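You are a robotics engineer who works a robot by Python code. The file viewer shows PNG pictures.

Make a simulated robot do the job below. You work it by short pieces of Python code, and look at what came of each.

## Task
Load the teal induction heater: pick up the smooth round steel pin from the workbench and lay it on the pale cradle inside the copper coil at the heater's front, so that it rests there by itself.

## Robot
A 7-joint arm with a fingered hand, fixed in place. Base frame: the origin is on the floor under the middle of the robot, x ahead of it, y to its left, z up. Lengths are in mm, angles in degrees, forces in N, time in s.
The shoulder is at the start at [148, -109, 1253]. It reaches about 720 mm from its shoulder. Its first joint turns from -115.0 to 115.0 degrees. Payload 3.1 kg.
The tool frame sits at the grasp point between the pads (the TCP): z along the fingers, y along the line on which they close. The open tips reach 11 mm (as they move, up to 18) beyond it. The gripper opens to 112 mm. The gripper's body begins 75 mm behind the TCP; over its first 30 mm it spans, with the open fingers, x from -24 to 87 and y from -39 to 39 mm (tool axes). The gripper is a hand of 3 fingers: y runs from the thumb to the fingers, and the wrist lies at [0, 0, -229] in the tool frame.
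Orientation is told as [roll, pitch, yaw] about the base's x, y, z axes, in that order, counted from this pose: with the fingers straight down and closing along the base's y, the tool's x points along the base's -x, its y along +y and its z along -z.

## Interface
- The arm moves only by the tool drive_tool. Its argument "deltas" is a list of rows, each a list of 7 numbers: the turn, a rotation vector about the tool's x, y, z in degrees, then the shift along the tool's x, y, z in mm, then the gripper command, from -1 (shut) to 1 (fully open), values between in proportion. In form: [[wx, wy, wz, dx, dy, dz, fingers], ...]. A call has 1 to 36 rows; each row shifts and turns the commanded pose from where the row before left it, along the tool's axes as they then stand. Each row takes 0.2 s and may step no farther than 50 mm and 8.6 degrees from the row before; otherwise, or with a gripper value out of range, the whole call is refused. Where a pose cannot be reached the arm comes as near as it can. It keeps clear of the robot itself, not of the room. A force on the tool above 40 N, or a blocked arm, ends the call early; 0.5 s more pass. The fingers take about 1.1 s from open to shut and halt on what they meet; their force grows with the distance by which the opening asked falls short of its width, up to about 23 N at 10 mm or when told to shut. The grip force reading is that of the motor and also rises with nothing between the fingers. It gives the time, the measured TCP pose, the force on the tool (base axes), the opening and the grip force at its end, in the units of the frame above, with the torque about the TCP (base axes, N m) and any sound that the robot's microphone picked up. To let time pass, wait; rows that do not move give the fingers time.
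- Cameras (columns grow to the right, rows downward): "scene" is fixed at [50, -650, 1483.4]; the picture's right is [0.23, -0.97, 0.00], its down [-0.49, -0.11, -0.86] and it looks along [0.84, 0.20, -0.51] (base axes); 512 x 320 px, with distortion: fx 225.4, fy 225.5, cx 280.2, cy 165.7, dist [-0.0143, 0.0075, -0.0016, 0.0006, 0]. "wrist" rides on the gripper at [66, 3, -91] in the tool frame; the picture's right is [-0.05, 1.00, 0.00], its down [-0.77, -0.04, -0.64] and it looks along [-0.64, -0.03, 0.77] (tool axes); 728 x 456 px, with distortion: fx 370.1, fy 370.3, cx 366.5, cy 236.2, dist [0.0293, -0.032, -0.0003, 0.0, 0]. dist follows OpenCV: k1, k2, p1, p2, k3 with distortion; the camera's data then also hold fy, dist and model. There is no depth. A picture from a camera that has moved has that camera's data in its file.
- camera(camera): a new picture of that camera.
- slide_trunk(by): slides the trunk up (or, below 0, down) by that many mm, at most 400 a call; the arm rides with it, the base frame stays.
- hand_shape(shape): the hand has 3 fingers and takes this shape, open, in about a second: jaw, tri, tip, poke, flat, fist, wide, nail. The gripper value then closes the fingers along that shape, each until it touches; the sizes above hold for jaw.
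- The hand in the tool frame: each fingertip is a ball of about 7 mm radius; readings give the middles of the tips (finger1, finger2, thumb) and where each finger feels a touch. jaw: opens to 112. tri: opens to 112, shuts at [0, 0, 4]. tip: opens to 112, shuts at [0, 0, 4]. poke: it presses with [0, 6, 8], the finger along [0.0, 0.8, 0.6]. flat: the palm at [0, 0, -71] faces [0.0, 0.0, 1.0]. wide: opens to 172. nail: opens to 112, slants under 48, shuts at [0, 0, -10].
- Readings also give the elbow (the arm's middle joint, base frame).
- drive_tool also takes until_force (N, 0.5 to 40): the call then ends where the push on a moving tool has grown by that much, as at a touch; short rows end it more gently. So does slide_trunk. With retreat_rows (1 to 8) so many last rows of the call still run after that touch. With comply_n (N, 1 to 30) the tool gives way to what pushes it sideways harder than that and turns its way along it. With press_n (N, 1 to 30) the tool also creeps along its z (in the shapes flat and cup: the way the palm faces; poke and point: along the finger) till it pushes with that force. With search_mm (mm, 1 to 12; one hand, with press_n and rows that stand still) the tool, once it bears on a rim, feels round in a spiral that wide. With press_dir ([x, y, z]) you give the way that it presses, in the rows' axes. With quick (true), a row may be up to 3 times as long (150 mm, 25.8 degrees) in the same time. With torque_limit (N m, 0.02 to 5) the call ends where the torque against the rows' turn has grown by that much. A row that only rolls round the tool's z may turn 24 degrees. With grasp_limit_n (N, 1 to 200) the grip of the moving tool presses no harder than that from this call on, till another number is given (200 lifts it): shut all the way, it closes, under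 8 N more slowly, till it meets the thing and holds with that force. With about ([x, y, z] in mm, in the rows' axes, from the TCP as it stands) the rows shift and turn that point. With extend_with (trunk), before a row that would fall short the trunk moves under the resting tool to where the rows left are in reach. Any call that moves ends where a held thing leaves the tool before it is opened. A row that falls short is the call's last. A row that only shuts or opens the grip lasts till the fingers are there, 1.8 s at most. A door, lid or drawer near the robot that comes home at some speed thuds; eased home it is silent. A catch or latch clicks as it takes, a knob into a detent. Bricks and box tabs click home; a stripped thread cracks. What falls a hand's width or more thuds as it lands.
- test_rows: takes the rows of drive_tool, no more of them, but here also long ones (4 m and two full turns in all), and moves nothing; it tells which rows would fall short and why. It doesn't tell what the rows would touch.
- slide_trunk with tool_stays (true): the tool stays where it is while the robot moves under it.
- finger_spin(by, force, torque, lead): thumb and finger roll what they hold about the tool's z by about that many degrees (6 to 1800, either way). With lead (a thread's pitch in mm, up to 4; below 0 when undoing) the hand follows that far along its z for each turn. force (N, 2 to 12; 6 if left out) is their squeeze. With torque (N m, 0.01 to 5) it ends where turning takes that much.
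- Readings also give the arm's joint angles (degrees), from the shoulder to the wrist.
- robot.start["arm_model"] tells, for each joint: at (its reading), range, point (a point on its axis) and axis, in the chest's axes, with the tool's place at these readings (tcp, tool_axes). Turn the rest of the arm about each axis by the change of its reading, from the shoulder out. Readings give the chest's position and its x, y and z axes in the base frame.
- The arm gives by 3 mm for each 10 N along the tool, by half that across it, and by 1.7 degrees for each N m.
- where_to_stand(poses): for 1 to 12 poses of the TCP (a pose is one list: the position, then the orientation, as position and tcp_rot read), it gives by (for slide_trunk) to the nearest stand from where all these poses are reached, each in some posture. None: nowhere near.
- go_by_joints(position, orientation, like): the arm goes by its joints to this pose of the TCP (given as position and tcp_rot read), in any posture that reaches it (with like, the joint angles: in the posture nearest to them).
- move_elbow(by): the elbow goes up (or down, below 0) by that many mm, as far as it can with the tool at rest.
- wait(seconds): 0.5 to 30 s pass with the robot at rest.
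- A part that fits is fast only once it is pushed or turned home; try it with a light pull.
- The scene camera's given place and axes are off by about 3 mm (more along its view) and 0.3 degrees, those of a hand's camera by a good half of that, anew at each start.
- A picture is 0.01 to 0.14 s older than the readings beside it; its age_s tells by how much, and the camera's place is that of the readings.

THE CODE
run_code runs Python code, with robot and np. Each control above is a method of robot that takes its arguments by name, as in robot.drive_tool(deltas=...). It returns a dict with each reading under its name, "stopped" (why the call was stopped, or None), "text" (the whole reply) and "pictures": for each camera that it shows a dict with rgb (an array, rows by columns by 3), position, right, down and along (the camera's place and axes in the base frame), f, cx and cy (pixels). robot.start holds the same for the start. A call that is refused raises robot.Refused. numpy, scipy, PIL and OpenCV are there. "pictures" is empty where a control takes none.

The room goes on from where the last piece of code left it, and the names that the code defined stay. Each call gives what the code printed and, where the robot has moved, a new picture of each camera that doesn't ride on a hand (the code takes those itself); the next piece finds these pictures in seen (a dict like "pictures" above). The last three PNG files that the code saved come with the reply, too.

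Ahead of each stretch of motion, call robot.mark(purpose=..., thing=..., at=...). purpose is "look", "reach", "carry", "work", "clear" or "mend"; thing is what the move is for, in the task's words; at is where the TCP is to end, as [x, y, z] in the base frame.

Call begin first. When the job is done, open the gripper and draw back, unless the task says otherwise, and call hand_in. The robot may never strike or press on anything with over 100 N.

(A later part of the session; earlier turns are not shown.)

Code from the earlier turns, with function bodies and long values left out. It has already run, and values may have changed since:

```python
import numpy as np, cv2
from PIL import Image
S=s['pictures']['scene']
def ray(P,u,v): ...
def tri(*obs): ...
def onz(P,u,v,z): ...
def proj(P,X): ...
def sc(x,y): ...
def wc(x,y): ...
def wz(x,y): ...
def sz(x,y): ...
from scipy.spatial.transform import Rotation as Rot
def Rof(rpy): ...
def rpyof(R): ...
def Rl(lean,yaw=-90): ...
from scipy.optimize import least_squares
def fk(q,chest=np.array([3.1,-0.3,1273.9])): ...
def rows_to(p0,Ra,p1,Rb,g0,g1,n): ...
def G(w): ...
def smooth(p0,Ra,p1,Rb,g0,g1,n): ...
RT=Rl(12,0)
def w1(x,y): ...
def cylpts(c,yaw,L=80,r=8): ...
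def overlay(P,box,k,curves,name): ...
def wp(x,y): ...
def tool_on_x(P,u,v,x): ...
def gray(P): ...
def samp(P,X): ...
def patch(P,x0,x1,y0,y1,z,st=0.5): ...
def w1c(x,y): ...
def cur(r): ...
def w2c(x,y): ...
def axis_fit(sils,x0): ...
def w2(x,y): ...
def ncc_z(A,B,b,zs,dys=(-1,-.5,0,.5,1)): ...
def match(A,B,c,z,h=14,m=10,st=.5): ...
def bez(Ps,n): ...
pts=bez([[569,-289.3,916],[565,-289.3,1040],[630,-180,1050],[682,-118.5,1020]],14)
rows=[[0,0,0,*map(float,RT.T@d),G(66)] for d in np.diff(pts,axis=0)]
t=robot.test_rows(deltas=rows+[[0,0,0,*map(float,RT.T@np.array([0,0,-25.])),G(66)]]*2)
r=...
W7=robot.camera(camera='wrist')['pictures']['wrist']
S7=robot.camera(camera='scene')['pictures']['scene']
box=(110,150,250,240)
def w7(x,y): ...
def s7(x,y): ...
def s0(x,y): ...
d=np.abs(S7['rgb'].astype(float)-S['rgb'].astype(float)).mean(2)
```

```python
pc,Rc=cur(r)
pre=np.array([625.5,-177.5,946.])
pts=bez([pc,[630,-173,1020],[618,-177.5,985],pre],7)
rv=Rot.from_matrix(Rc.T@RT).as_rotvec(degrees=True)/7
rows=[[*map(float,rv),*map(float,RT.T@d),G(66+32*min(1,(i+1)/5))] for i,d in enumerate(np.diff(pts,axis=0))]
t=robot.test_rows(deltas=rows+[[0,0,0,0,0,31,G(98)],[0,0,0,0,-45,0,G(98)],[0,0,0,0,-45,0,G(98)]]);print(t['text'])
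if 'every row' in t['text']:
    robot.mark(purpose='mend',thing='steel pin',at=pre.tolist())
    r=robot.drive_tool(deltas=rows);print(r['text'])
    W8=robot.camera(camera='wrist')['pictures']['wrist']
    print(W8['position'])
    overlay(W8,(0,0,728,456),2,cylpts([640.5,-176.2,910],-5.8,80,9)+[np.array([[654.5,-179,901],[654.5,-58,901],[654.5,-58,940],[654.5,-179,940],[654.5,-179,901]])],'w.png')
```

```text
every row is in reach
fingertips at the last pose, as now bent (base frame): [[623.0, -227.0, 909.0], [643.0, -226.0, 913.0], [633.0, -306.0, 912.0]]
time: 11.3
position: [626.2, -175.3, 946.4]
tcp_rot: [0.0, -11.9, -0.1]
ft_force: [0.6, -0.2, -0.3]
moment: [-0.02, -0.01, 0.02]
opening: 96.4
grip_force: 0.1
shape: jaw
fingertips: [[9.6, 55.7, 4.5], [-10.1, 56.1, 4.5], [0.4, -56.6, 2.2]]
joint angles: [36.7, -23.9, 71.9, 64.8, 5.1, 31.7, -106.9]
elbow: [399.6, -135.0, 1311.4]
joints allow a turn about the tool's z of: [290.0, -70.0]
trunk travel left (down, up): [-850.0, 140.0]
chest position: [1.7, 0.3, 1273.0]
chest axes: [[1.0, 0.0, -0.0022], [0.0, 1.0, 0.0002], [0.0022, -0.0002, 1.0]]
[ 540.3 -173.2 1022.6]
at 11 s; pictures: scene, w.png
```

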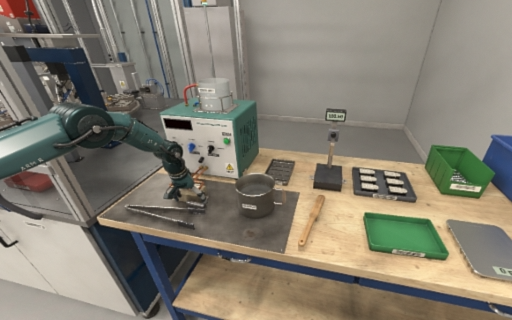

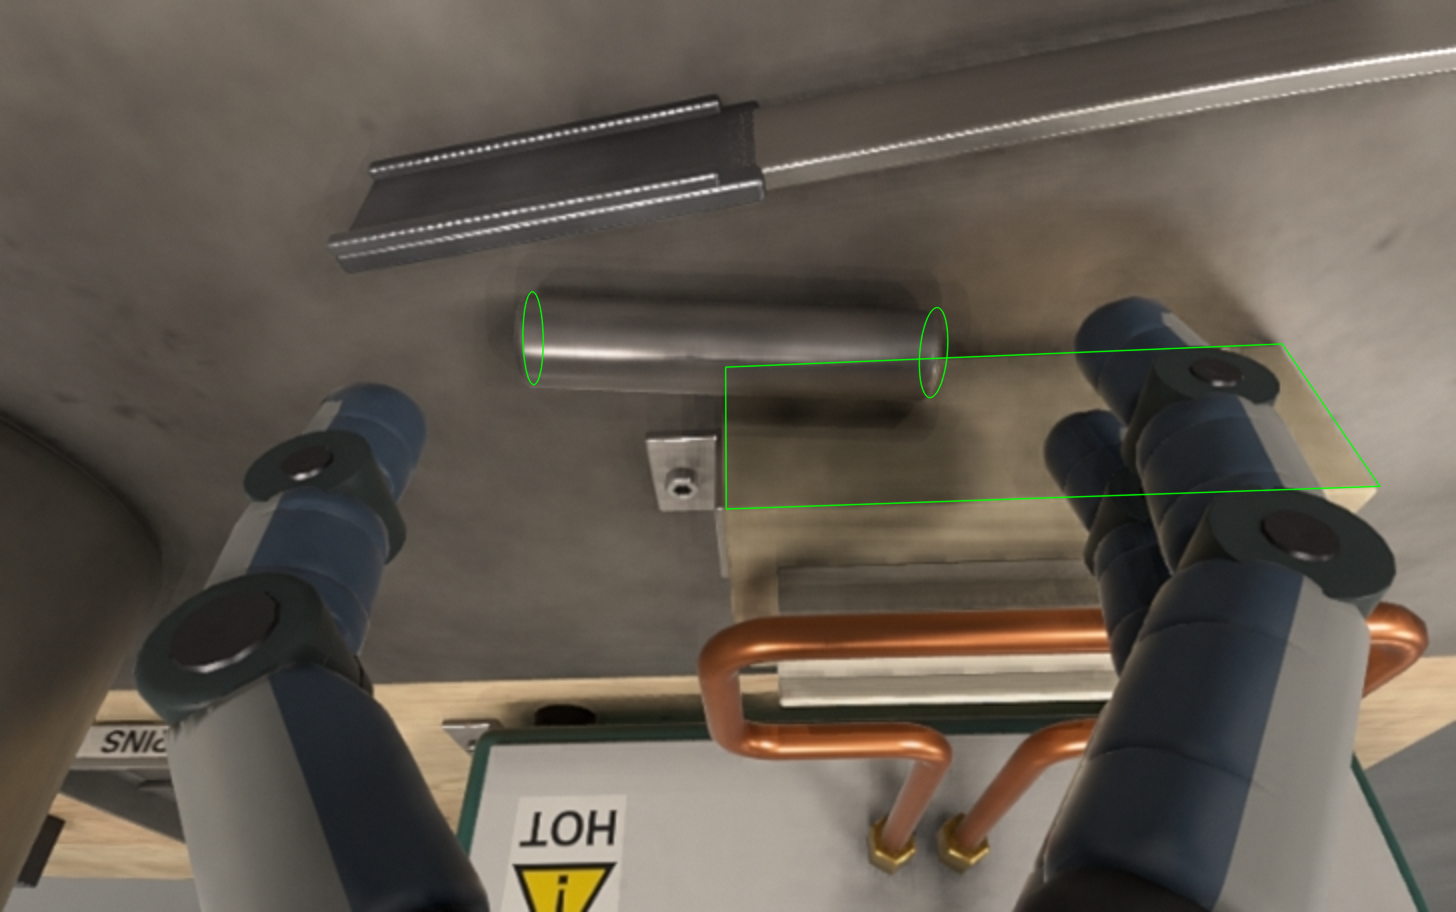

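```python
def w8(x,y): return (W8,(x+.5)/2-.5,(y+.5)/2-.5)
def w7c(x,y): return (W7,320+(x+.5)/5-.5,90+(y+.5)/5-.5)
print('cradle far R top',tri(w7c(226,464),w8(780,706)))
print('coil far R',tri(w7(780,405),w8(815,741)),'near',tri(w7(800,237),w8(870,632)))
print('screw',tri(w7(653,214),w8(682,487)))
print('nut',tri(w7(840,590),w8(891,846)))
d=np.array([8.5,-0.3,-31.])
rows=[[0,0,0,*map(float,RT.T@d*f),G(96)] for f in (.3,.3,.25,.15)]
robot.mark(purpose='mend',thing='steel pin',at=[633.5,-177,916])
r=robot.drive_tool(deltas=rows,until_force=4);print(r['text'])
W9=robot.camera(camera='wrist')['pictures']['wrist']
print(W9['position'])
overlay(W9,(0,0,728,456),2,cylpts([641,-177,910],-5.8,80,9),'w.png')
Image.fromarray(W8['rgb']).crop((330,260,570,390)).resize((1440,780),Image.BICUBIC).save('w2.png')
```

```text
cradle far R top (array([ 704. , -168.9,  959.4]), [0.6, 0.6])
coil far R (array([ 717.4, -158. ,  962.7]), [3.4, 3.4]) near (array([ 662.8, -151.9,  962.1]), [1.8, 1.8])
screw (array([ 688.4, -191.2,  908.2]), [0.6, 0.6])
nut (array([ 824. , -130.7,  963.4]), [0.2, 0.2])
time: 13.2
position: [634.4, -174.2, 916.3]
tcp_rot: [0.0, -12.0, -0.1]
ft_force: [0.2, 0.7, -0.1]
moment: [0.0, -0.03, 0.0]
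opening: 96.6
grip_force: 0.0
shape: jaw
fingertips: [[9.8, 55.0, 4.8], [-10.2, 54.6, 4.6], [0.2, -56.2, 2.9]]
joint angles: [33.8, -20.4, 80.1, 55.9, 5.1, 32.5, -107.4]
elbow: [408.3, -130.5, 1281.1]
joints allow a turn about the tool's z of: [290.0, -70.0]
trunk travel left (down, up): [-850.0, 140.0]
chest position: [1.5, 0.3, 1273.0]
chest axes: [[1.0, 0.0, -0.0021], [0.0, 1.0, 0.0002], [0.0021, -0.0002, 1.0]]
[ 550.3 -172.3  990. ]
at 13 s; pictures: scene, w.png, w2.png
```

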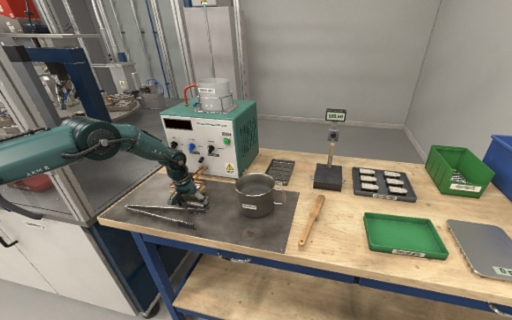

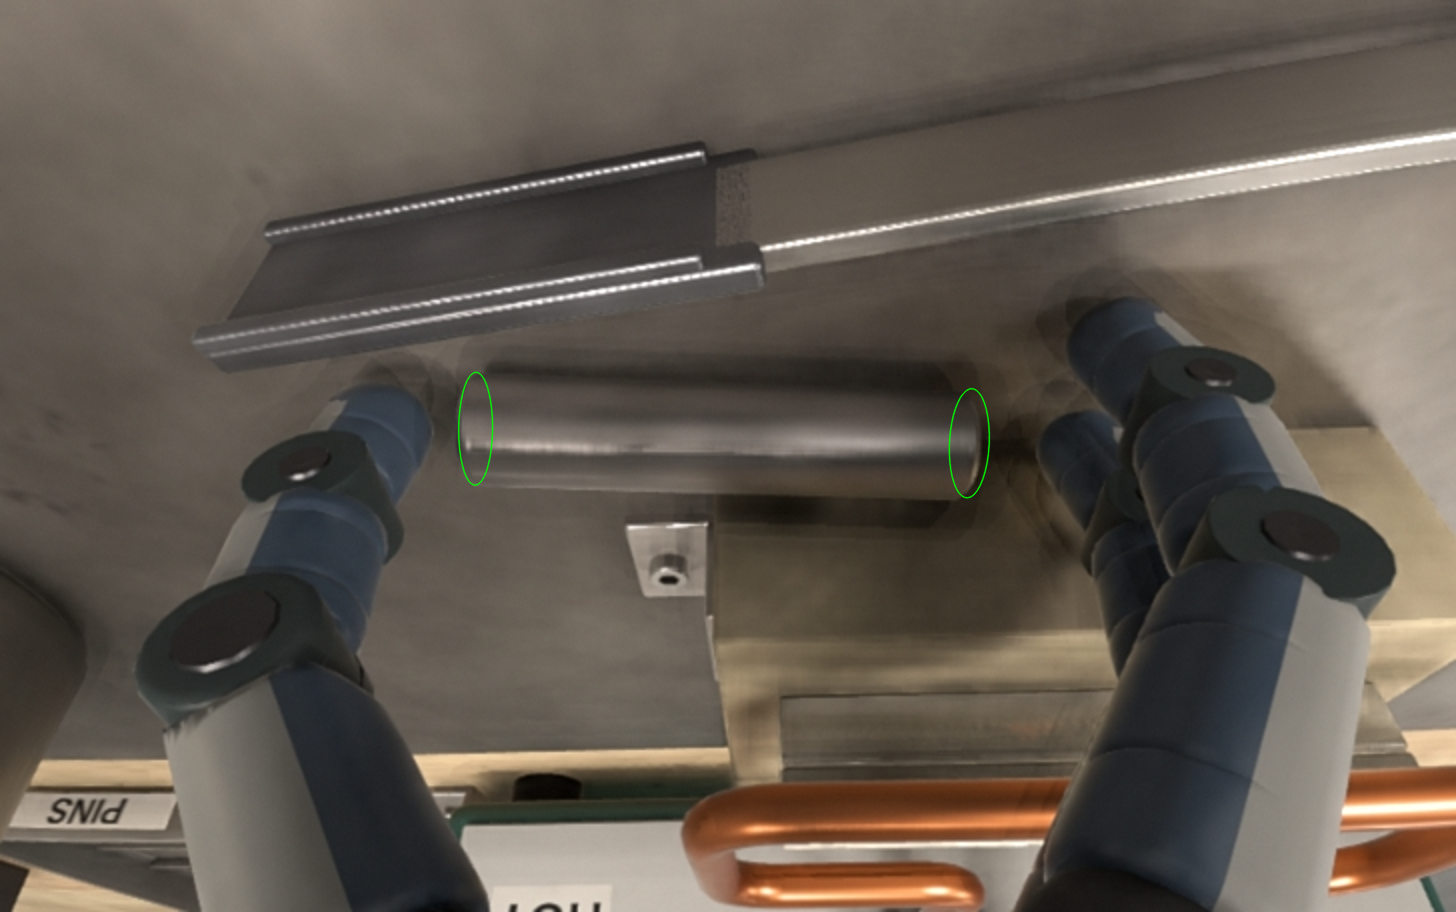

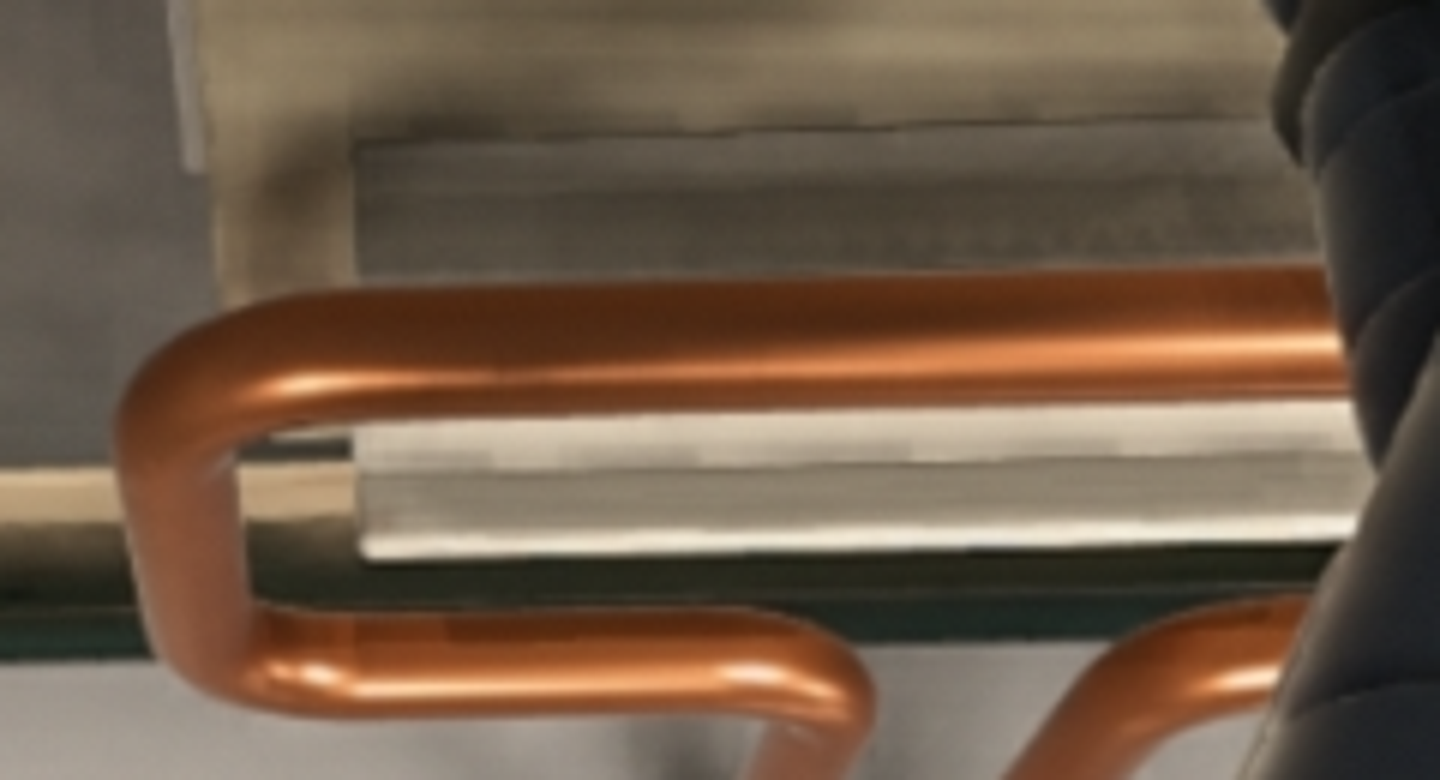

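```python
robot.mark(purpose='mend',thing='steel pin',at=[636,-259,916])
r=robot.drive_tool(deltas=[[0,0,0,0,-2.5,0,G(88)],[0,0,0,0,-1,0,G(72)],[0,0,0,0,0,0,G(72)]],grasp_limit_n=6);print(r['text'])
if r['stopped'] is None and r['grip_force']>2:
    ds=[(-0.3,-6),(-0.4,-12),(0,-14),(0,-14),(1,-14),(1.5,-14),(0.7,-7)]
    rows=[[0,0,0,*map(float,RT.T@np.array([a,b,0])),G(72)] for a,b in ds]
    r=robot.drive_tool(deltas=rows,until_force=6);print(r['text'])
W10=robot.camera(camera='wrist')['pictures']['wrist']
print(W10['position'])
Image.fromarray(W10['rgb']).resize((1456,912),Image.BICUBIC).save('w.png')
```

```text
time: 14.2
position: [634.1, -178.6, 915.9]
tcp_rot: [0.0, -12.0, -0.1]
ft_force: [-0.2, -0.2, 0.3]
moment: [-0.03, -0.02, 0.04]
opening: 85.1
grip_force: 0.1
shape: jaw
fingertips: [[10.1, 48.7, 5.1], [-10.8, 48.0, 5.0], [0.0, -48.3, 3.0]]
joint angles: [33.9, -20.1, 80.3, 55.3, 5.2, 32.9, -107.9]
elbow: [410.9, -134.9, 1277.8]
joints allow a turn about the tool's z of: [290.0, -70.0]
trunk travel left (down, up): [-850.0, 140.0]
chest position: [1.6, 0.3, 1273.0]
chest axes: [[1.0, 0.0, -0.0021], [0.0, 1.0, 0.0002], [0.0021, -0.0002, 1.0]]
[ 550.1 -176.1  990.8]
at 14 s; pictures: scene, w.png
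```

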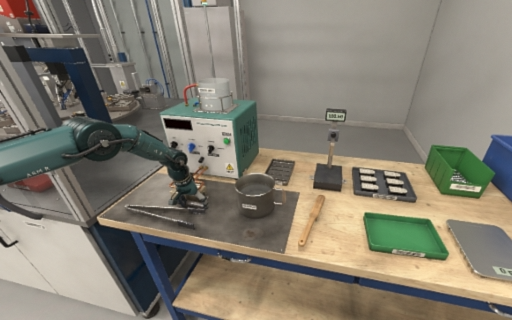

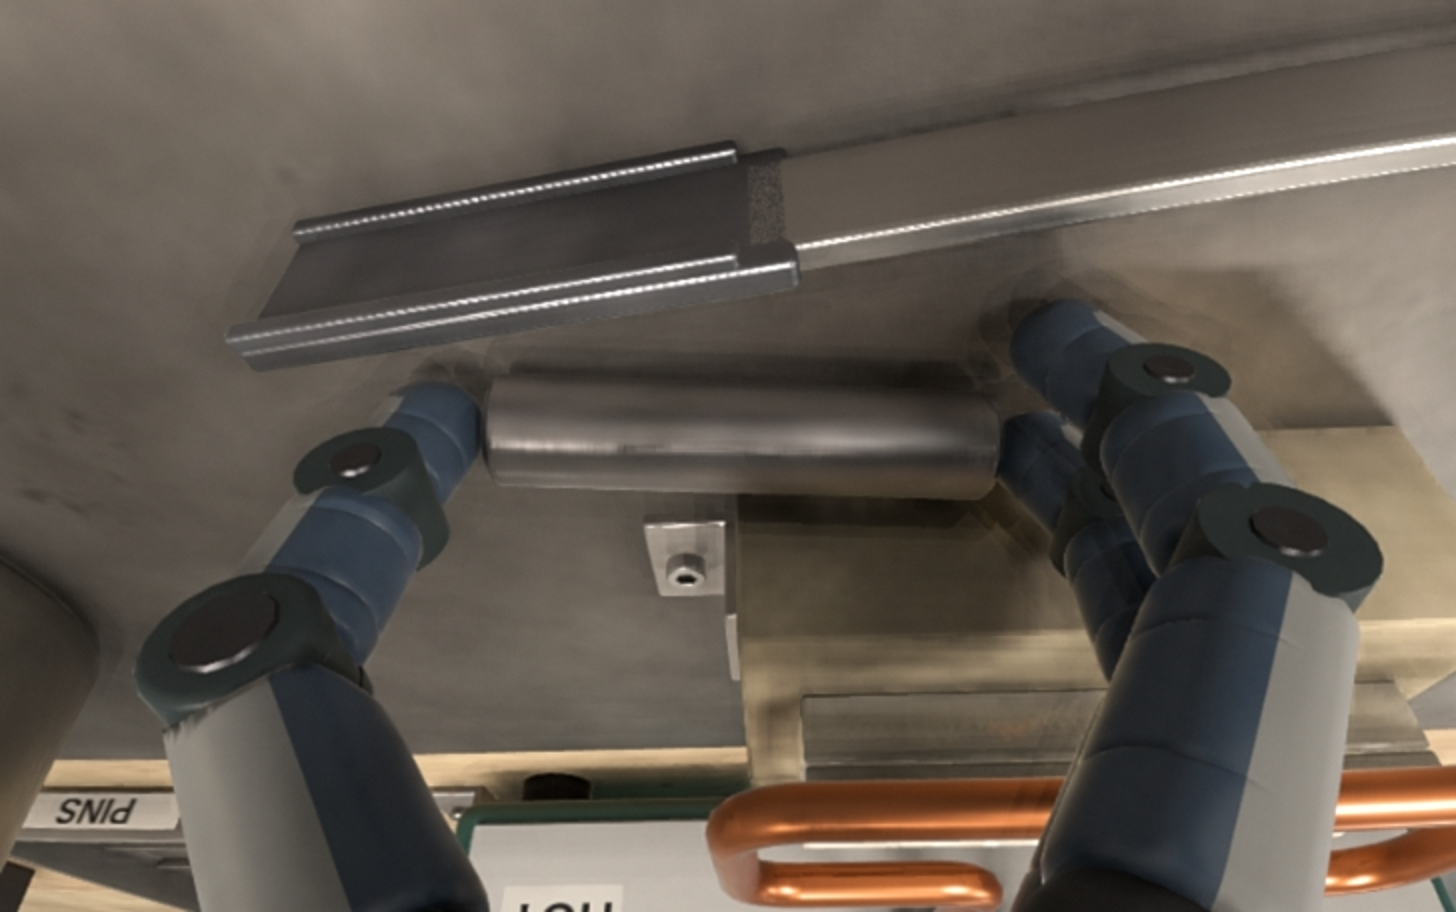

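```python
robot.mark(purpose='mend',thing='steel pin',at=[636,-259,916])
ds=[(0,0),(-0.3,-6),(-0.4,-12),(0,-14),(0,-14),(1,-14),(1.5,-14),(0.7,-7)]
rows=[[0,0,0,*map(float,RT.T@np.array([a,b,0])),G(72)] for a,b in ds]
r=robot.drive_tool(deltas=rows,until_force=6);print(r['text'])
W10=robot.camera(camera='wrist')['pictures']['wrist']
print(W10['position'])
Image.fromarray(W10['rgb']).resize((1456,912),Image.BICUBIC).save('w.png')
```

```text
time: 18.3
position: [637.7, -259.5, 915.2]
tcp_rot: [0.0, -12.0, -0.1]
ft_force: [0.0, -0.1, 0.4]
moment: [0.01, 0.01, 0.04]
opening: 72.7
grip_force: 1.9
shape: jaw
fingertips: [[10.1, 40.5, 5.1], [-10.1, 46.2, 3.6], [0.6, -45.3, 3.1]]
touch: [-, [-9.3, 41.1, 4.0], [-0.3, -39.0, 2.9]]
joint angles: [26.5, -0.4, 99.6, 13.9, 6.4, 55.9, -119.2]
elbow: [387.0, -162.3, 1201.8]
joints allow a turn about the tool's z of: [290.0, -50.0]
trunk travel left (down, up): [-850.0, 140.0]
chest position: [1.6, 0.3, 1272.9]
chest axes: [[1.0, 0.0, -0.0021], [0.0, 1.0, 0.0001], [0.0021, -0.0001, 1.0]]
[ 552.9 -256.   990.9]
at 18 s; pictures: scene, w.png
```

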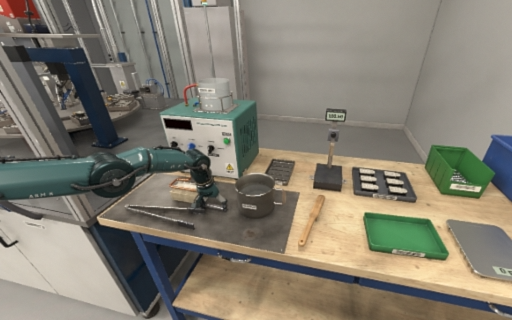

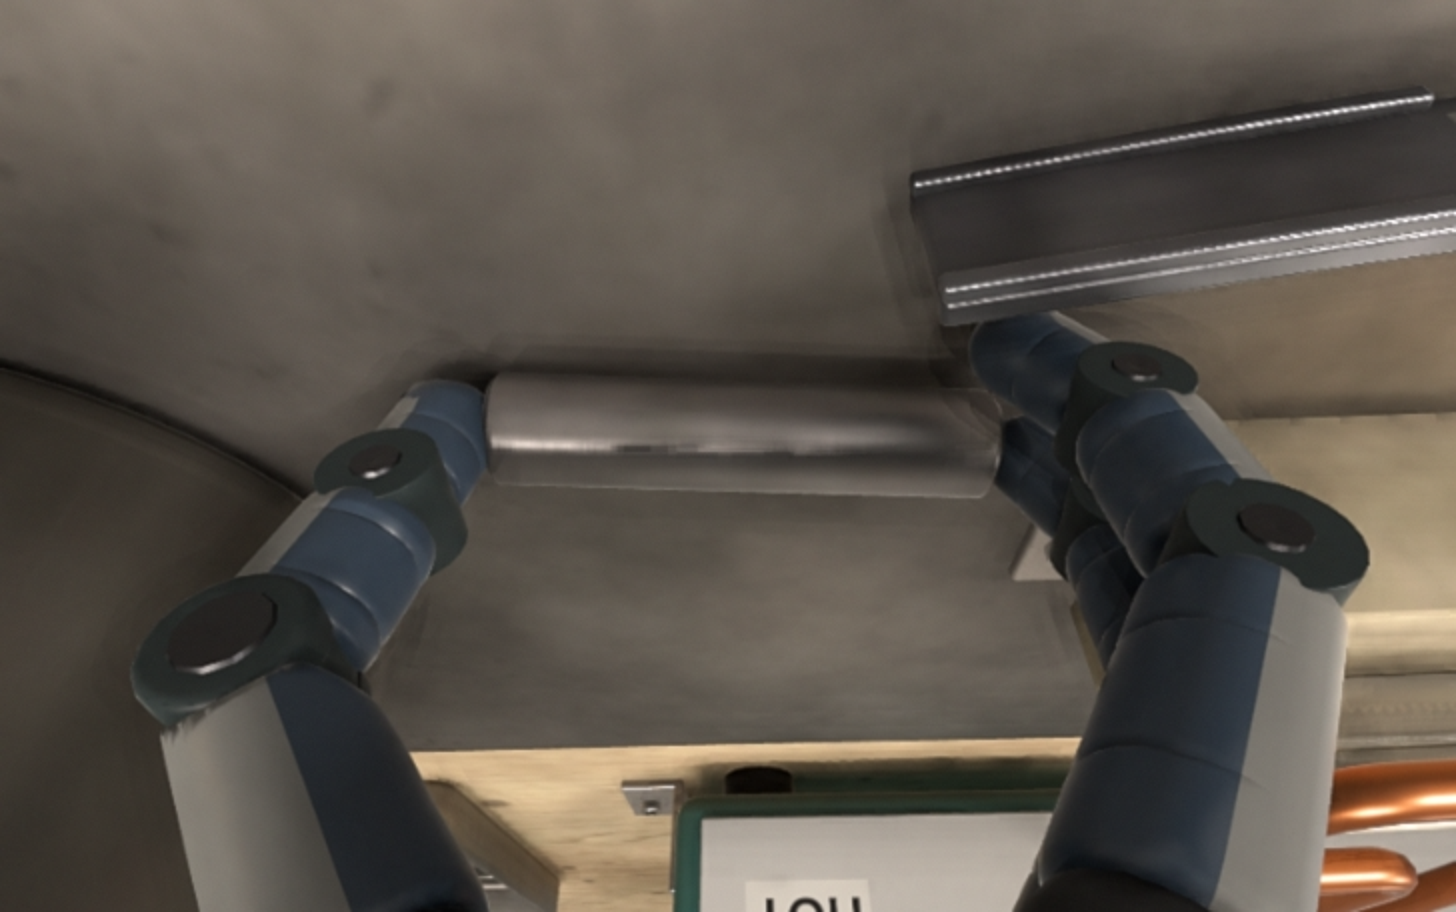

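```python
def w10(x,y): return (W10,(x+.5)/2-.5,(y+.5)/2-.5)
a=onz(*w10(520,429),910);b=onz(*w10(965,443),910);print(a,b,np.degrees(np.arctan2(-(b-a)[0],(b-a)[1])))
print(onz(*w10(505,428),910),onz(*w10(985,444),910))
pinyaw=float(np.degrees(np.arctan2(-(b-a)[0],(b-a)[1])))
pinc=(onz(*w10(505,428),910)+onz(*w10(985,444),910))/2;print(pinc)
def Rg(lean,yaw): return Rot.from_euler('z',yaw,degrees=True).as_matrix()@Rl(lean,-90)
RG=Rg(11,pinyaw);print(RG.round(3),rpyof(RG))
pc,Rc=cur(r)
top=pinc-RG[:,2]*(4+36)+np.array([0,0,100]);print(top)
def path_rows(pts,Rs,gs):
    rows=[]
    for i in range(len(pts)-1):
        rows.append([*map(float,Rot.from_matrix(Rs[i].T@Rs[i+1]).as_rotvec(degrees=True)),*map(float,Rs[i].T@(pts[i+1]-pts[i])),float(gs[i+1])])
    return rows
def slerp(Ra,Rb,s): return Ra@Rot.from_rotvec(Rot.from_matrix(Ra.T@Rb).as_rotvec()*s).as_matrix()
start=np.array([637.,-259.5,915.7])
fr=[0,0,0,0,0.03]+list(np.linspace(0.03,0.97,12)[1:])+[1]
fr=np.array(fr);fr=np.r_[0,0,0,0,np.cumsum([.04]+[.0836]*11+[.04])/ (0.08+.0836*11)]
zs=np.r_[0,0,8,24,42,np.linspace(42,top[2]-start[2]-3,12)[1:],top[2]-start[2]]
xy=np.r_[0,0,0,0,np.linspace(0,1,14)[1:]]
pts=np.array([[*(start[:2]+(top[:2]-start[:2])*s),start[2]+z] for s,z in zip(xy,zs)])
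Rs=[slerp(RT,RG,s) for s in fr]
gs=[G(w) for w in np.r_[72,92,92,92,np.linspace(92,42,14)[1:]]]
print(len(pts),len(Rs),len(gs))
rows=path_rows(pts,Rs,gs)
print(np.round(rows,1))
print(robot.test_rows(deltas=rows)['text'])
```

```text
[ 640.8 -293.6  910. ] [ 648.6 -220.5  910. ] -6.090594766018279
[ 640.4 -295.9  910. ] [ 649.  -217.1  910. ]
[ 644.7 -256.5  910. ]
[[ 0.106  0.976  0.19 ]
 [ 0.994 -0.104 -0.02 ]
 [-0.     0.191 -0.982]] [ 11.           0.         -96.09059477]
[ 637.110722   -255.69020016 1049.26508734]
17 17 17
[[  0.    0.    0.    0.    0.    0.    0.6]
 [  0.    0.    0.   -1.7   0.   -7.8   0.6]
 [  0.    0.    0.   -3.3   0.  -15.7   0.6]
 [  0.1  -0.    3.8  -3.8   0.3 -17.6   0.6]
 [  0.1  -0.    8.   -1.7   0.4  -7.9   0.5]
 [  0.1  -0.    8.   -1.6   0.6  -7.9   0.4]
 [  0.1  -0.    8.   -1.5   0.8  -7.9   0.4]
 [  0.1  -0.    8.   -1.4   1.   -7.9   0.3]
 [  0.1  -0.    8.   -1.2   1.1  -7.9   0.2]
 [  0.1  -0.    8.   -1.1   1.3  -7.9   0.2]
 [  0.1  -0.    8.   -0.9   1.4  -7.9   0.1]
 [  0.1  -0.    8.   -0.7   1.5  -7.9   0. ]
 [  0.1  -0.    8.   -0.5   1.5  -7.9  -0. ]
 [  0.1  -0.    8.   -0.2   1.6  -7.9  -0.1]
 [  0.1  -0.    8.   -0.    1.6  -7.9  -0.2]
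 [  0.1  -0.    3.8   0.3   0.6  -2.9  -0.2]]
every row is in reach
fingertips at the last pose, as now bent (base frame): [[679.0, -251.0, 1052.0], [682.0, -271.0, 1054.0], [594.0, -252.0, 1038.0]]
at 18 s; pictures: scene
```

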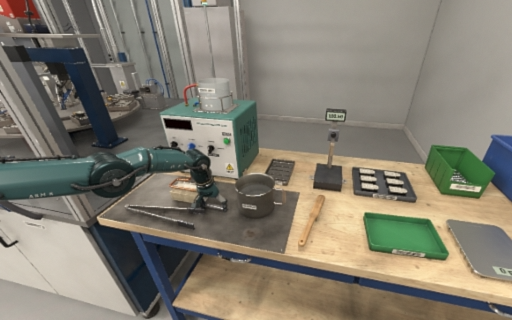

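```python
robot.mark(purpose='mend',thing='steel pin',at=(top-np.array([0,0,100])).round(1).tolist())
r=robot.drive_tool(deltas=rows,grasp_limit_n=200);print(r['text'])
if r['stopped'] is None and np.linalg.norm(np.array(r['position'])-top)<8:
    r=robot.slide_trunk(by=-100);print(r['text'])
W11=robot.camera(camera='wrist')['pictures']['wrist']
print(W11['position'])
overlay(W11,(0,0,728,456),2,cylpts(pinc,pinyaw,80,9),'w.png')
```

```text
time: 23.7
position: [638.4, -257.2, 1049.7]
tcp_rot: [10.6, -0.1, -96.2]
ft_force: [-0.6, 0.3, -1.0]
moment: [-0.01, 0.01, 0.0]
opening: 42.1
grip_force: 0.1
shape: jaw
fingertips: [[9.8, 27.4, 4.8], [-10.8, 27.1, 4.3], [-0.1, -28.1, 4.5]]
joint angles: [14.5, 14.1, 67.9, 44.9, 4.6, 57.3, -24.5]
elbow: [395.1, -144.8, 1333.3]
joints allow a turn about the tool's z of: [200.0, -150.0]
trunk travel left (down, up): [-850.0, 140.0]
chest position: [3.2, -1.1, 1275.3]
chest axes: [[1.0, 0.0, -0.0022], [0.0, 1.0, 0.0002], [0.0022, -0.0002, 1.0]]
time: 25.5
position: [637.8, -257.1, 949.9]
tcp_rot: [10.6, -0.1, -96.2]
ft_force: [0.2, 0.6, -0.1]
moment: [0.02, 0.0, -0.01]
opening: 42.1
grip_force: 0.0
shape: jaw
fingertips: [[9.8, 27.4, 4.8], [-10.8, 27.1, 4.3], [-0.1, -28.1, 4.5]]
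joint angles: [14.7, 13.8, 67.4, 45.6, 4.6, 57.1, -24.5]
elbow: [398.9, -145.2, 1234.9]
trunk travel left (down, up): [-750.0, 240.0]
chest position: [2.9, 0.9, 1175.3]
chest axes: [[1.0, 0.0, -0.002], [0.0, 1.0, 0.0001], [0.002, -0.0001, 1.0]]
[ 630.3 -189.1 1039.3]
at 26 s; pictures: scene, w.png
```

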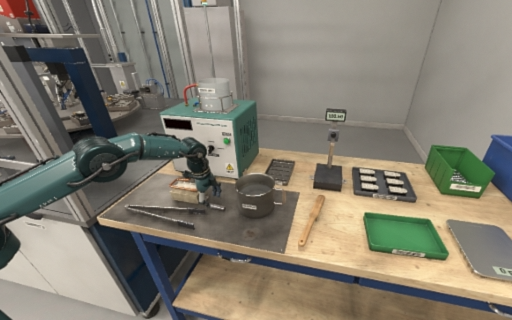

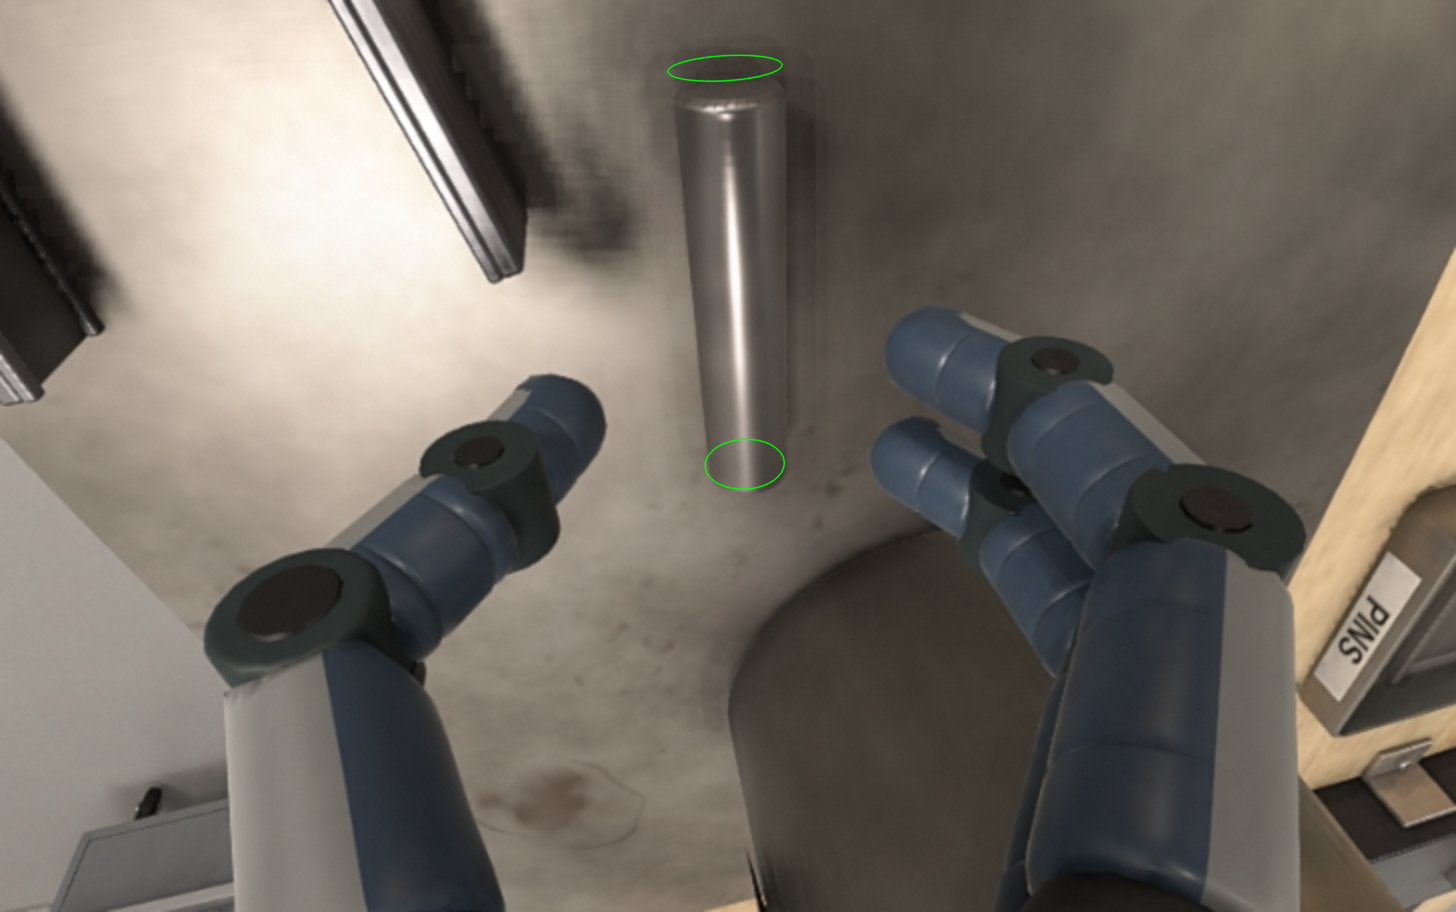

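```python
def w11(x,y): return (W11,(x+.5)/2-.5,(y+.5)/2-.5)
for z in (909,910,911):
    a=onz(*w11(731,93),z);b=onz(*w11(747,468),z);print(z,a,b,np.linalg.norm(a-b).round(1),np.degrees(np.arctan2(-(a-b)[0],(a-b)[1])).round(1))
pt,Rt=cur(r)
print('cam-based tcp',W11['position']-Rt@np.array([66,3,-91]))
for n,u,v,x in [('th DIP',478,451,9),('th PIP',290,602,11),('f DIP',1054,361,19),('f PIP',1216,509,21),('th tip',558,420,0),('f tip',933,353,10),('f2 tip',913,459,-10)]:
    print(n,tool_on_x(*w11(u,v),x))
overlay(W11,(250,20,500,270),4,cylpts([645.2,-259.2,910],-6.1,80,9),'w.png')
```

```text
909 [ 649.5 -220.8  909. ] [ 640.9 -298.8  909. ] 78.5 -6.3
910 [ 649.4 -220.6  910. ] [ 640.9 -298.   910. ] 77.9 -6.3
911 [ 649.3 -220.3  911. ] [ 640.8 -297.1  911. ] 77.3 -6.3
cam-based tcp [ 636.86519325 -256.35941663  949.41635792]
th DIP [  9.  -34.1 -14.4]
th PIP [ 11.  -45.4 -41.1]
f DIP [ 19.   37.7 -14.2]
f PIP [ 21.   41.8 -42.6]
th tip [  0.  -28.9   4.9]
f tip [10.  28.4  3.9]
f2 tip [-10.   27.7   4.2]
at 26 s; pictures: w.png
```

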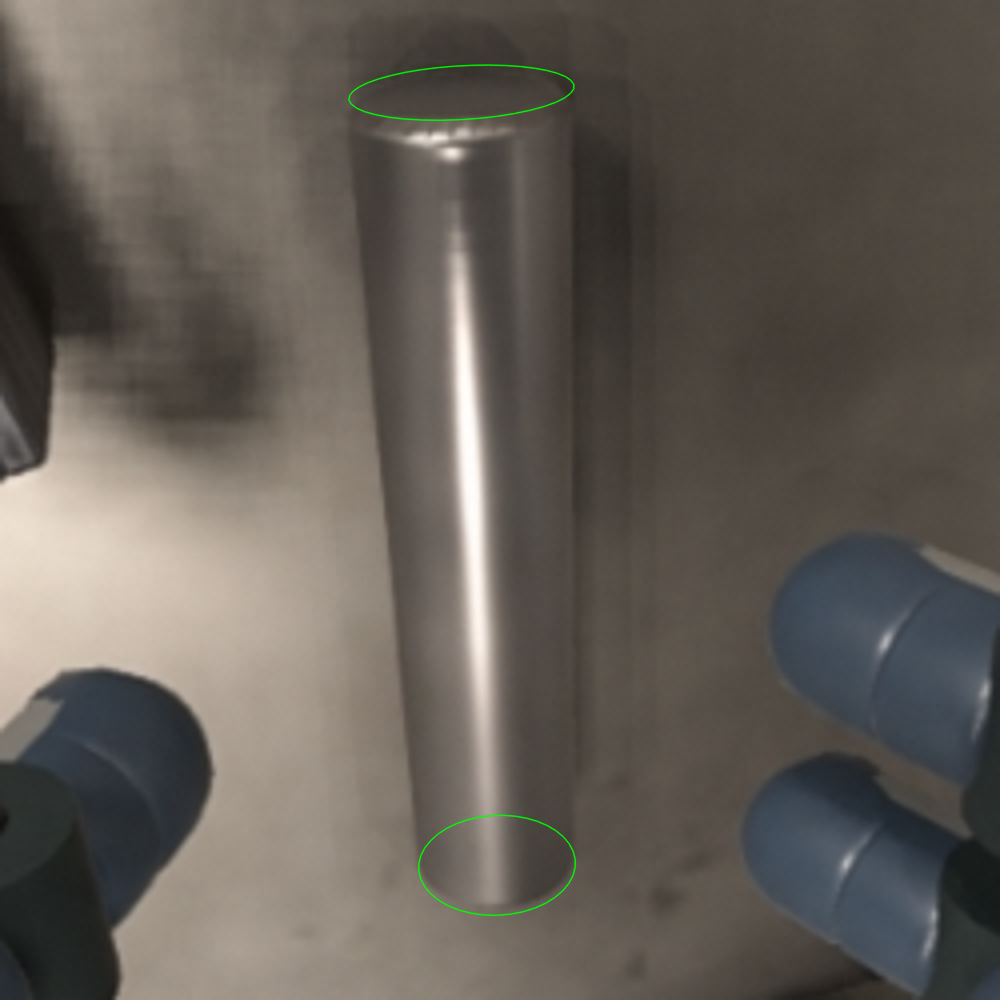

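```python
RG2=Rg(9.4,pinyaw)
d=np.array([7.6,-2.8,-34.0]);fs=np.array([0,.3,.58,.8,.93,1])
rows=path_rows([d*f for f in fs],[slerp(RG,RG2,min(1,f*1.3)) for f in fs],[G(42-12*min(1,f*1.3)) for f in fs])
t=robot.test_rows(deltas=rows);print(t['text'])
if 'every row' in t['text']:
    robot.mark(purpose='reach',thing='steel pin',at=[644.7,-259.5,915.5])
    r=robot.drive_tool(deltas=rows,until_force=2.5);print(r['text'])
    W12=robot.camera(camera='wrist')['pictures']['wrist']
    pt,Rt=cur(r);print('cam-based tcp',W12['position']-Rt@np.array([66,3,-91]))
    overlay(W12,(0,0,728,456),2,cylpts([645.2,-259.3,910],-6.1,80,9),'w.png')
```

```text
every row is in reach
fingertips at the last pose, as now bent (base frame): [[675.0, -253.0, 916.0], [672.0, -272.0, 916.0], [619.0, -257.0, 907.0]]
time: 27.8
position: [644.4, -259.9, 917.5]
tcp_rot: [9.1, -0.1, -96.2]
ft_force: [-0.4, 0.9, -0.3]
moment: [0.02, 0.0, -0.04]
opening: 31.1
grip_force: 0.1
shape: jaw
fingertips: [[9.5, 22.6, 4.8], [-9.2, 22.1, 3.6], [0.2, -22.8, 2.8]]
joint angles: [19.7, 7.0, 79.1, 29.8, 3.5, 62.3, -21.9]
elbow: [404.1, -153.5, 1186.5]
joints allow a turn about the tool's z of: [190.0, -150.0]
trunk travel left (down, up): [-752.0, 238.0]
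chest position: [3.1, 0.7, 1175.2]
chest axes: [[1.0, 0.0, -0.0022], [0.0, 1.0, 0.0003], [0.0022, -0.0003, 1.0]]
stopped in row 5: the force on the tool changed by as much as was asked; the commanded pose now lies on the row's line, as far along as the tool got
cam-based tcp [ 644.31831423 -260.0050436   916.28619864]
at 28 s; pictures: scene, w.png
```

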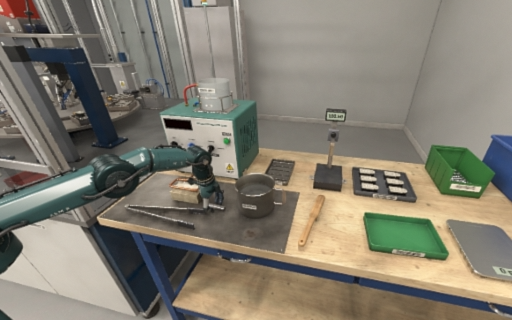

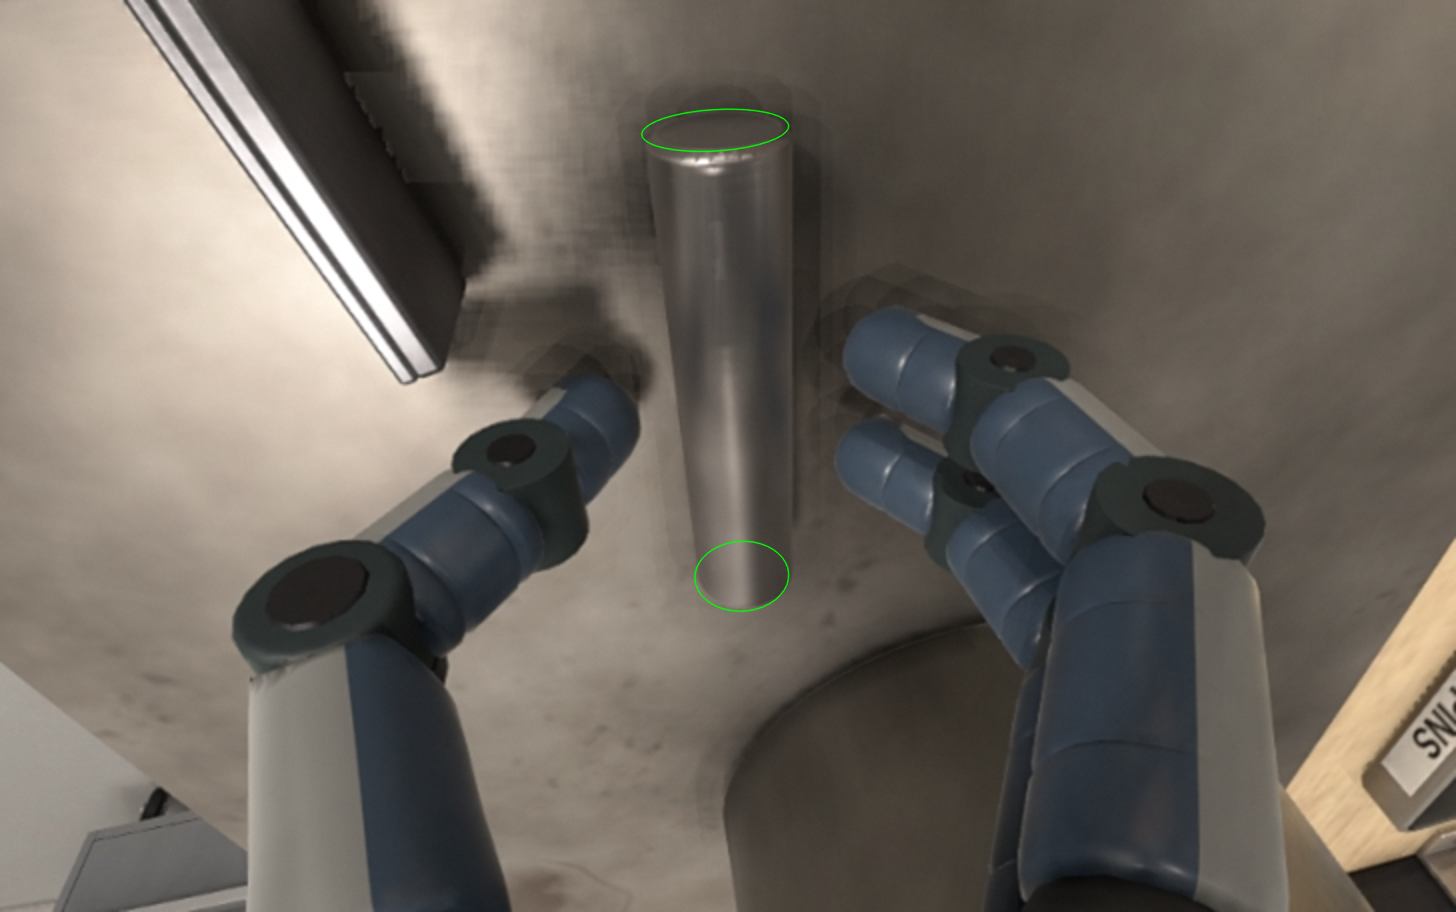

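```python
robot.mark(purpose='reach',thing='steel pin',at=[644.7,-259.8,914.8])
r=robot.drive_tool(deltas=[[0,0,0,0,0,1.7,G(21)],[0,0,0,0,0,0,-1],[0,0,0,0,0,0,-1]]);print(r['text'])
W13=robot.camera(camera='wrist')['pictures']['wrist']
pt,Rt=cur(r);print('cam-based tcp',W13['position']-Rt@np.array([66,3,-91]))
overlay(W13,(0,0,728,456),2,cylpts([645.2,-259.3,910],-6.1,80,9),'w.png')
```

```text
time: 28.8
position: [644.9, -259.8, 917.1]
tcp_rot: [9.3, -0.2, -96.1]
ft_force: [0.6, 0.6, 1.9]
mean force: [1.21, 0.13, 2.19]
moment: [0.0, -0.01, 0.01]
opening: 19.7
grip_force: 22.7
shape: jaw
fingertips: [[9.8, 12.3, 2.9], [-10.4, 12.6, 2.7], [0.3, -11.3, 0.9]]
touch: [[10.0, 8.7, 3.2], [-10.3, 10.1, 5.1], [0.2, -6.4, 2.0]]
joint angles: [19.9, 6.7, 79.5, 29.3, 3.5, 62.4, -21.9]
elbow: [404.2, -153.2, 1186.7]
joints allow a turn about the tool's z of: [190.0, -150.0]
trunk travel left (down, up): [-752.0, 238.0]
chest position: [2.9, 0.9, 1175.3]
chest axes: [[1.0, 0.0, -0.002], [0.0, 1.0, 0.0001], [0.002, -0.0001, 1.0]]
cam-based tcp [ 644.13200073 -260.18739828  917.04225141]
at 29 s; pictures: scene, w.png
```

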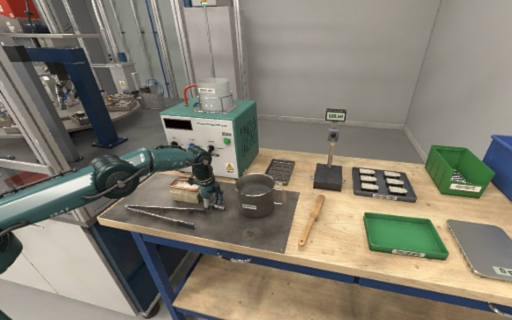

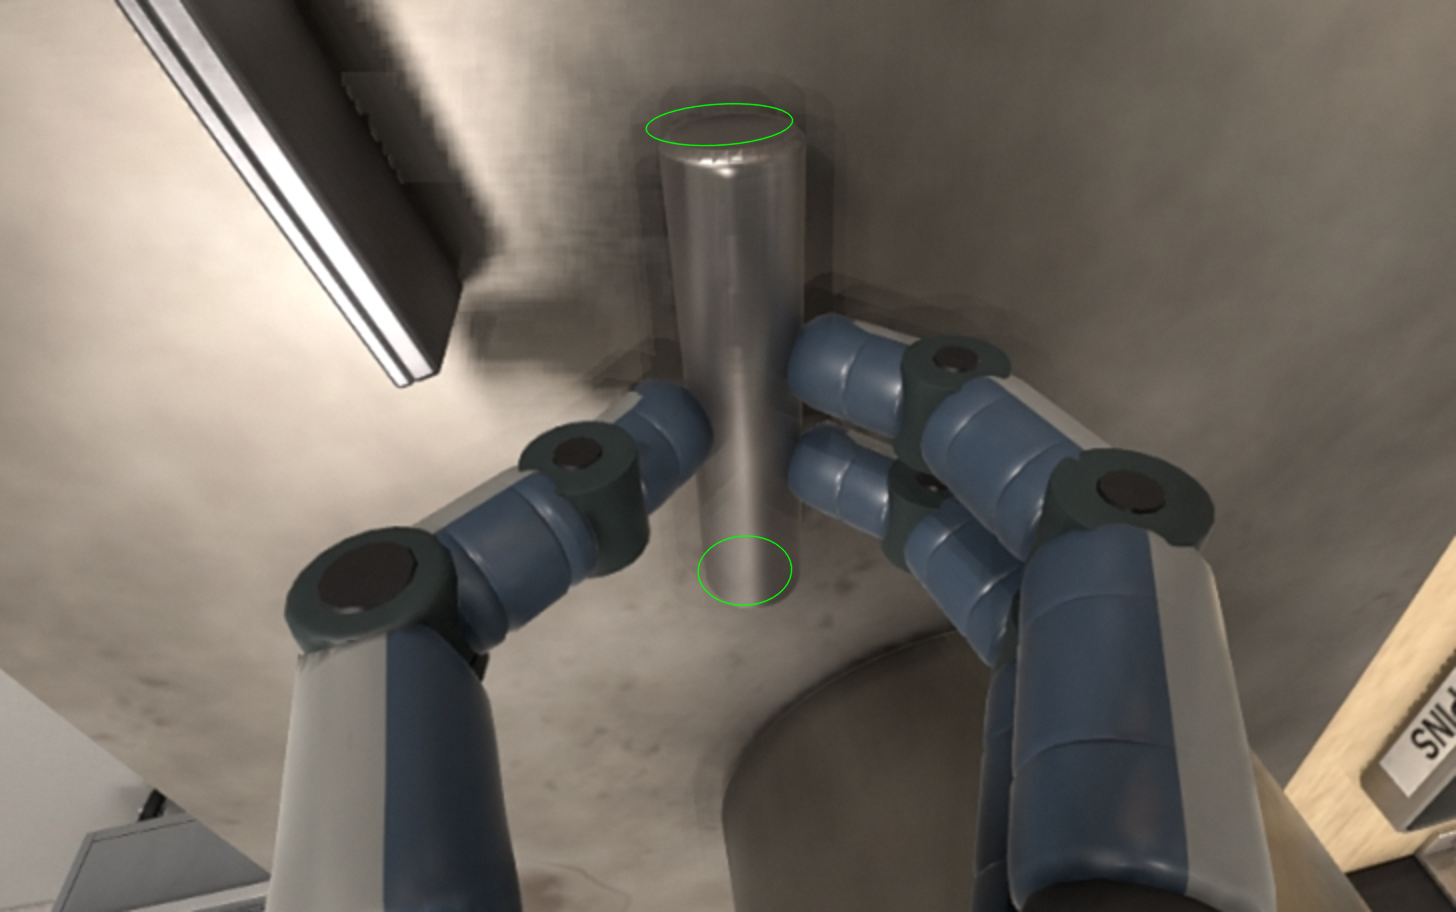

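```python
def totool(P,Rt):
    Q=dict(P);Q['position']=np.array([66.,3,-91])
    for k in ('right','down','along'): Q[k]=Rt.T@P[k]
    return Q
T13=totool(W13,Rt);print(T13['right'].round(3),T13['down'].round(3),T13['along'].round(3))
def fit_tool(T,sil,k=2):
    def res(v):
        c=np.array([0,v[0],v[1]]);a=np.array([1,v[2],v[3]]);a=a/np.linalg.norm(a);out=[]
        for u,w_ in sil:
            o,d=ray(T,(u+.5)/k-.5,(w_+.5)/k-.5);n=np.cross(a,d);n/=np.linalg.norm(n);out.append(abs((c-o)@n)-9)
        return out+[v[3]*5]
    s=least_squares(res,[0,6,0,0]);return s.x.round(3),s.fun.round(2)
print(fit_tool(T13,[(661,170),(676,300),(699,510),(806,170),(804,300),(799,540)]))
def ton(T,u,v,x):
    o,d=ray(T,(u+.5)/2-.5,(v+.5)/2-.5);return (o+d*(x-o[0])/d[0]).round(1)
for n,u,v,x in [('th tip',667,427,0),('f1 tip',836,361,10),('f2 tip',830,468,-10),('th DIP',577,453,9),('f DIP',955,359,19)]: print(n,ton(T13,u,v,x))
Image.fromarray(W13['rgb']).crop((270,130,490,280)).resize((1320,900),Image.BICUBIC).save('w.png')
```

```text
[-0.049  0.999  0.001] [-0.77  -0.037 -0.637] [-0.636 -0.032  0.771]
(array([ 1.376e+00,  6.153e+00,  2.000e-03, -2.900e-02]), array([ 0.08, -0.02, -0.06,  0.01,  0.06, -0.07, -0.14]))
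th tip [  0.  -10.5   0.6]
f1 tip [10.  14.9  1.2]
f2 tip [-10.   14.7   1.4]
th DIP [  9.  -19.8 -16.8]
f DIP [ 19.   27.  -14.3]
at 29 s; pictures: w.png
```

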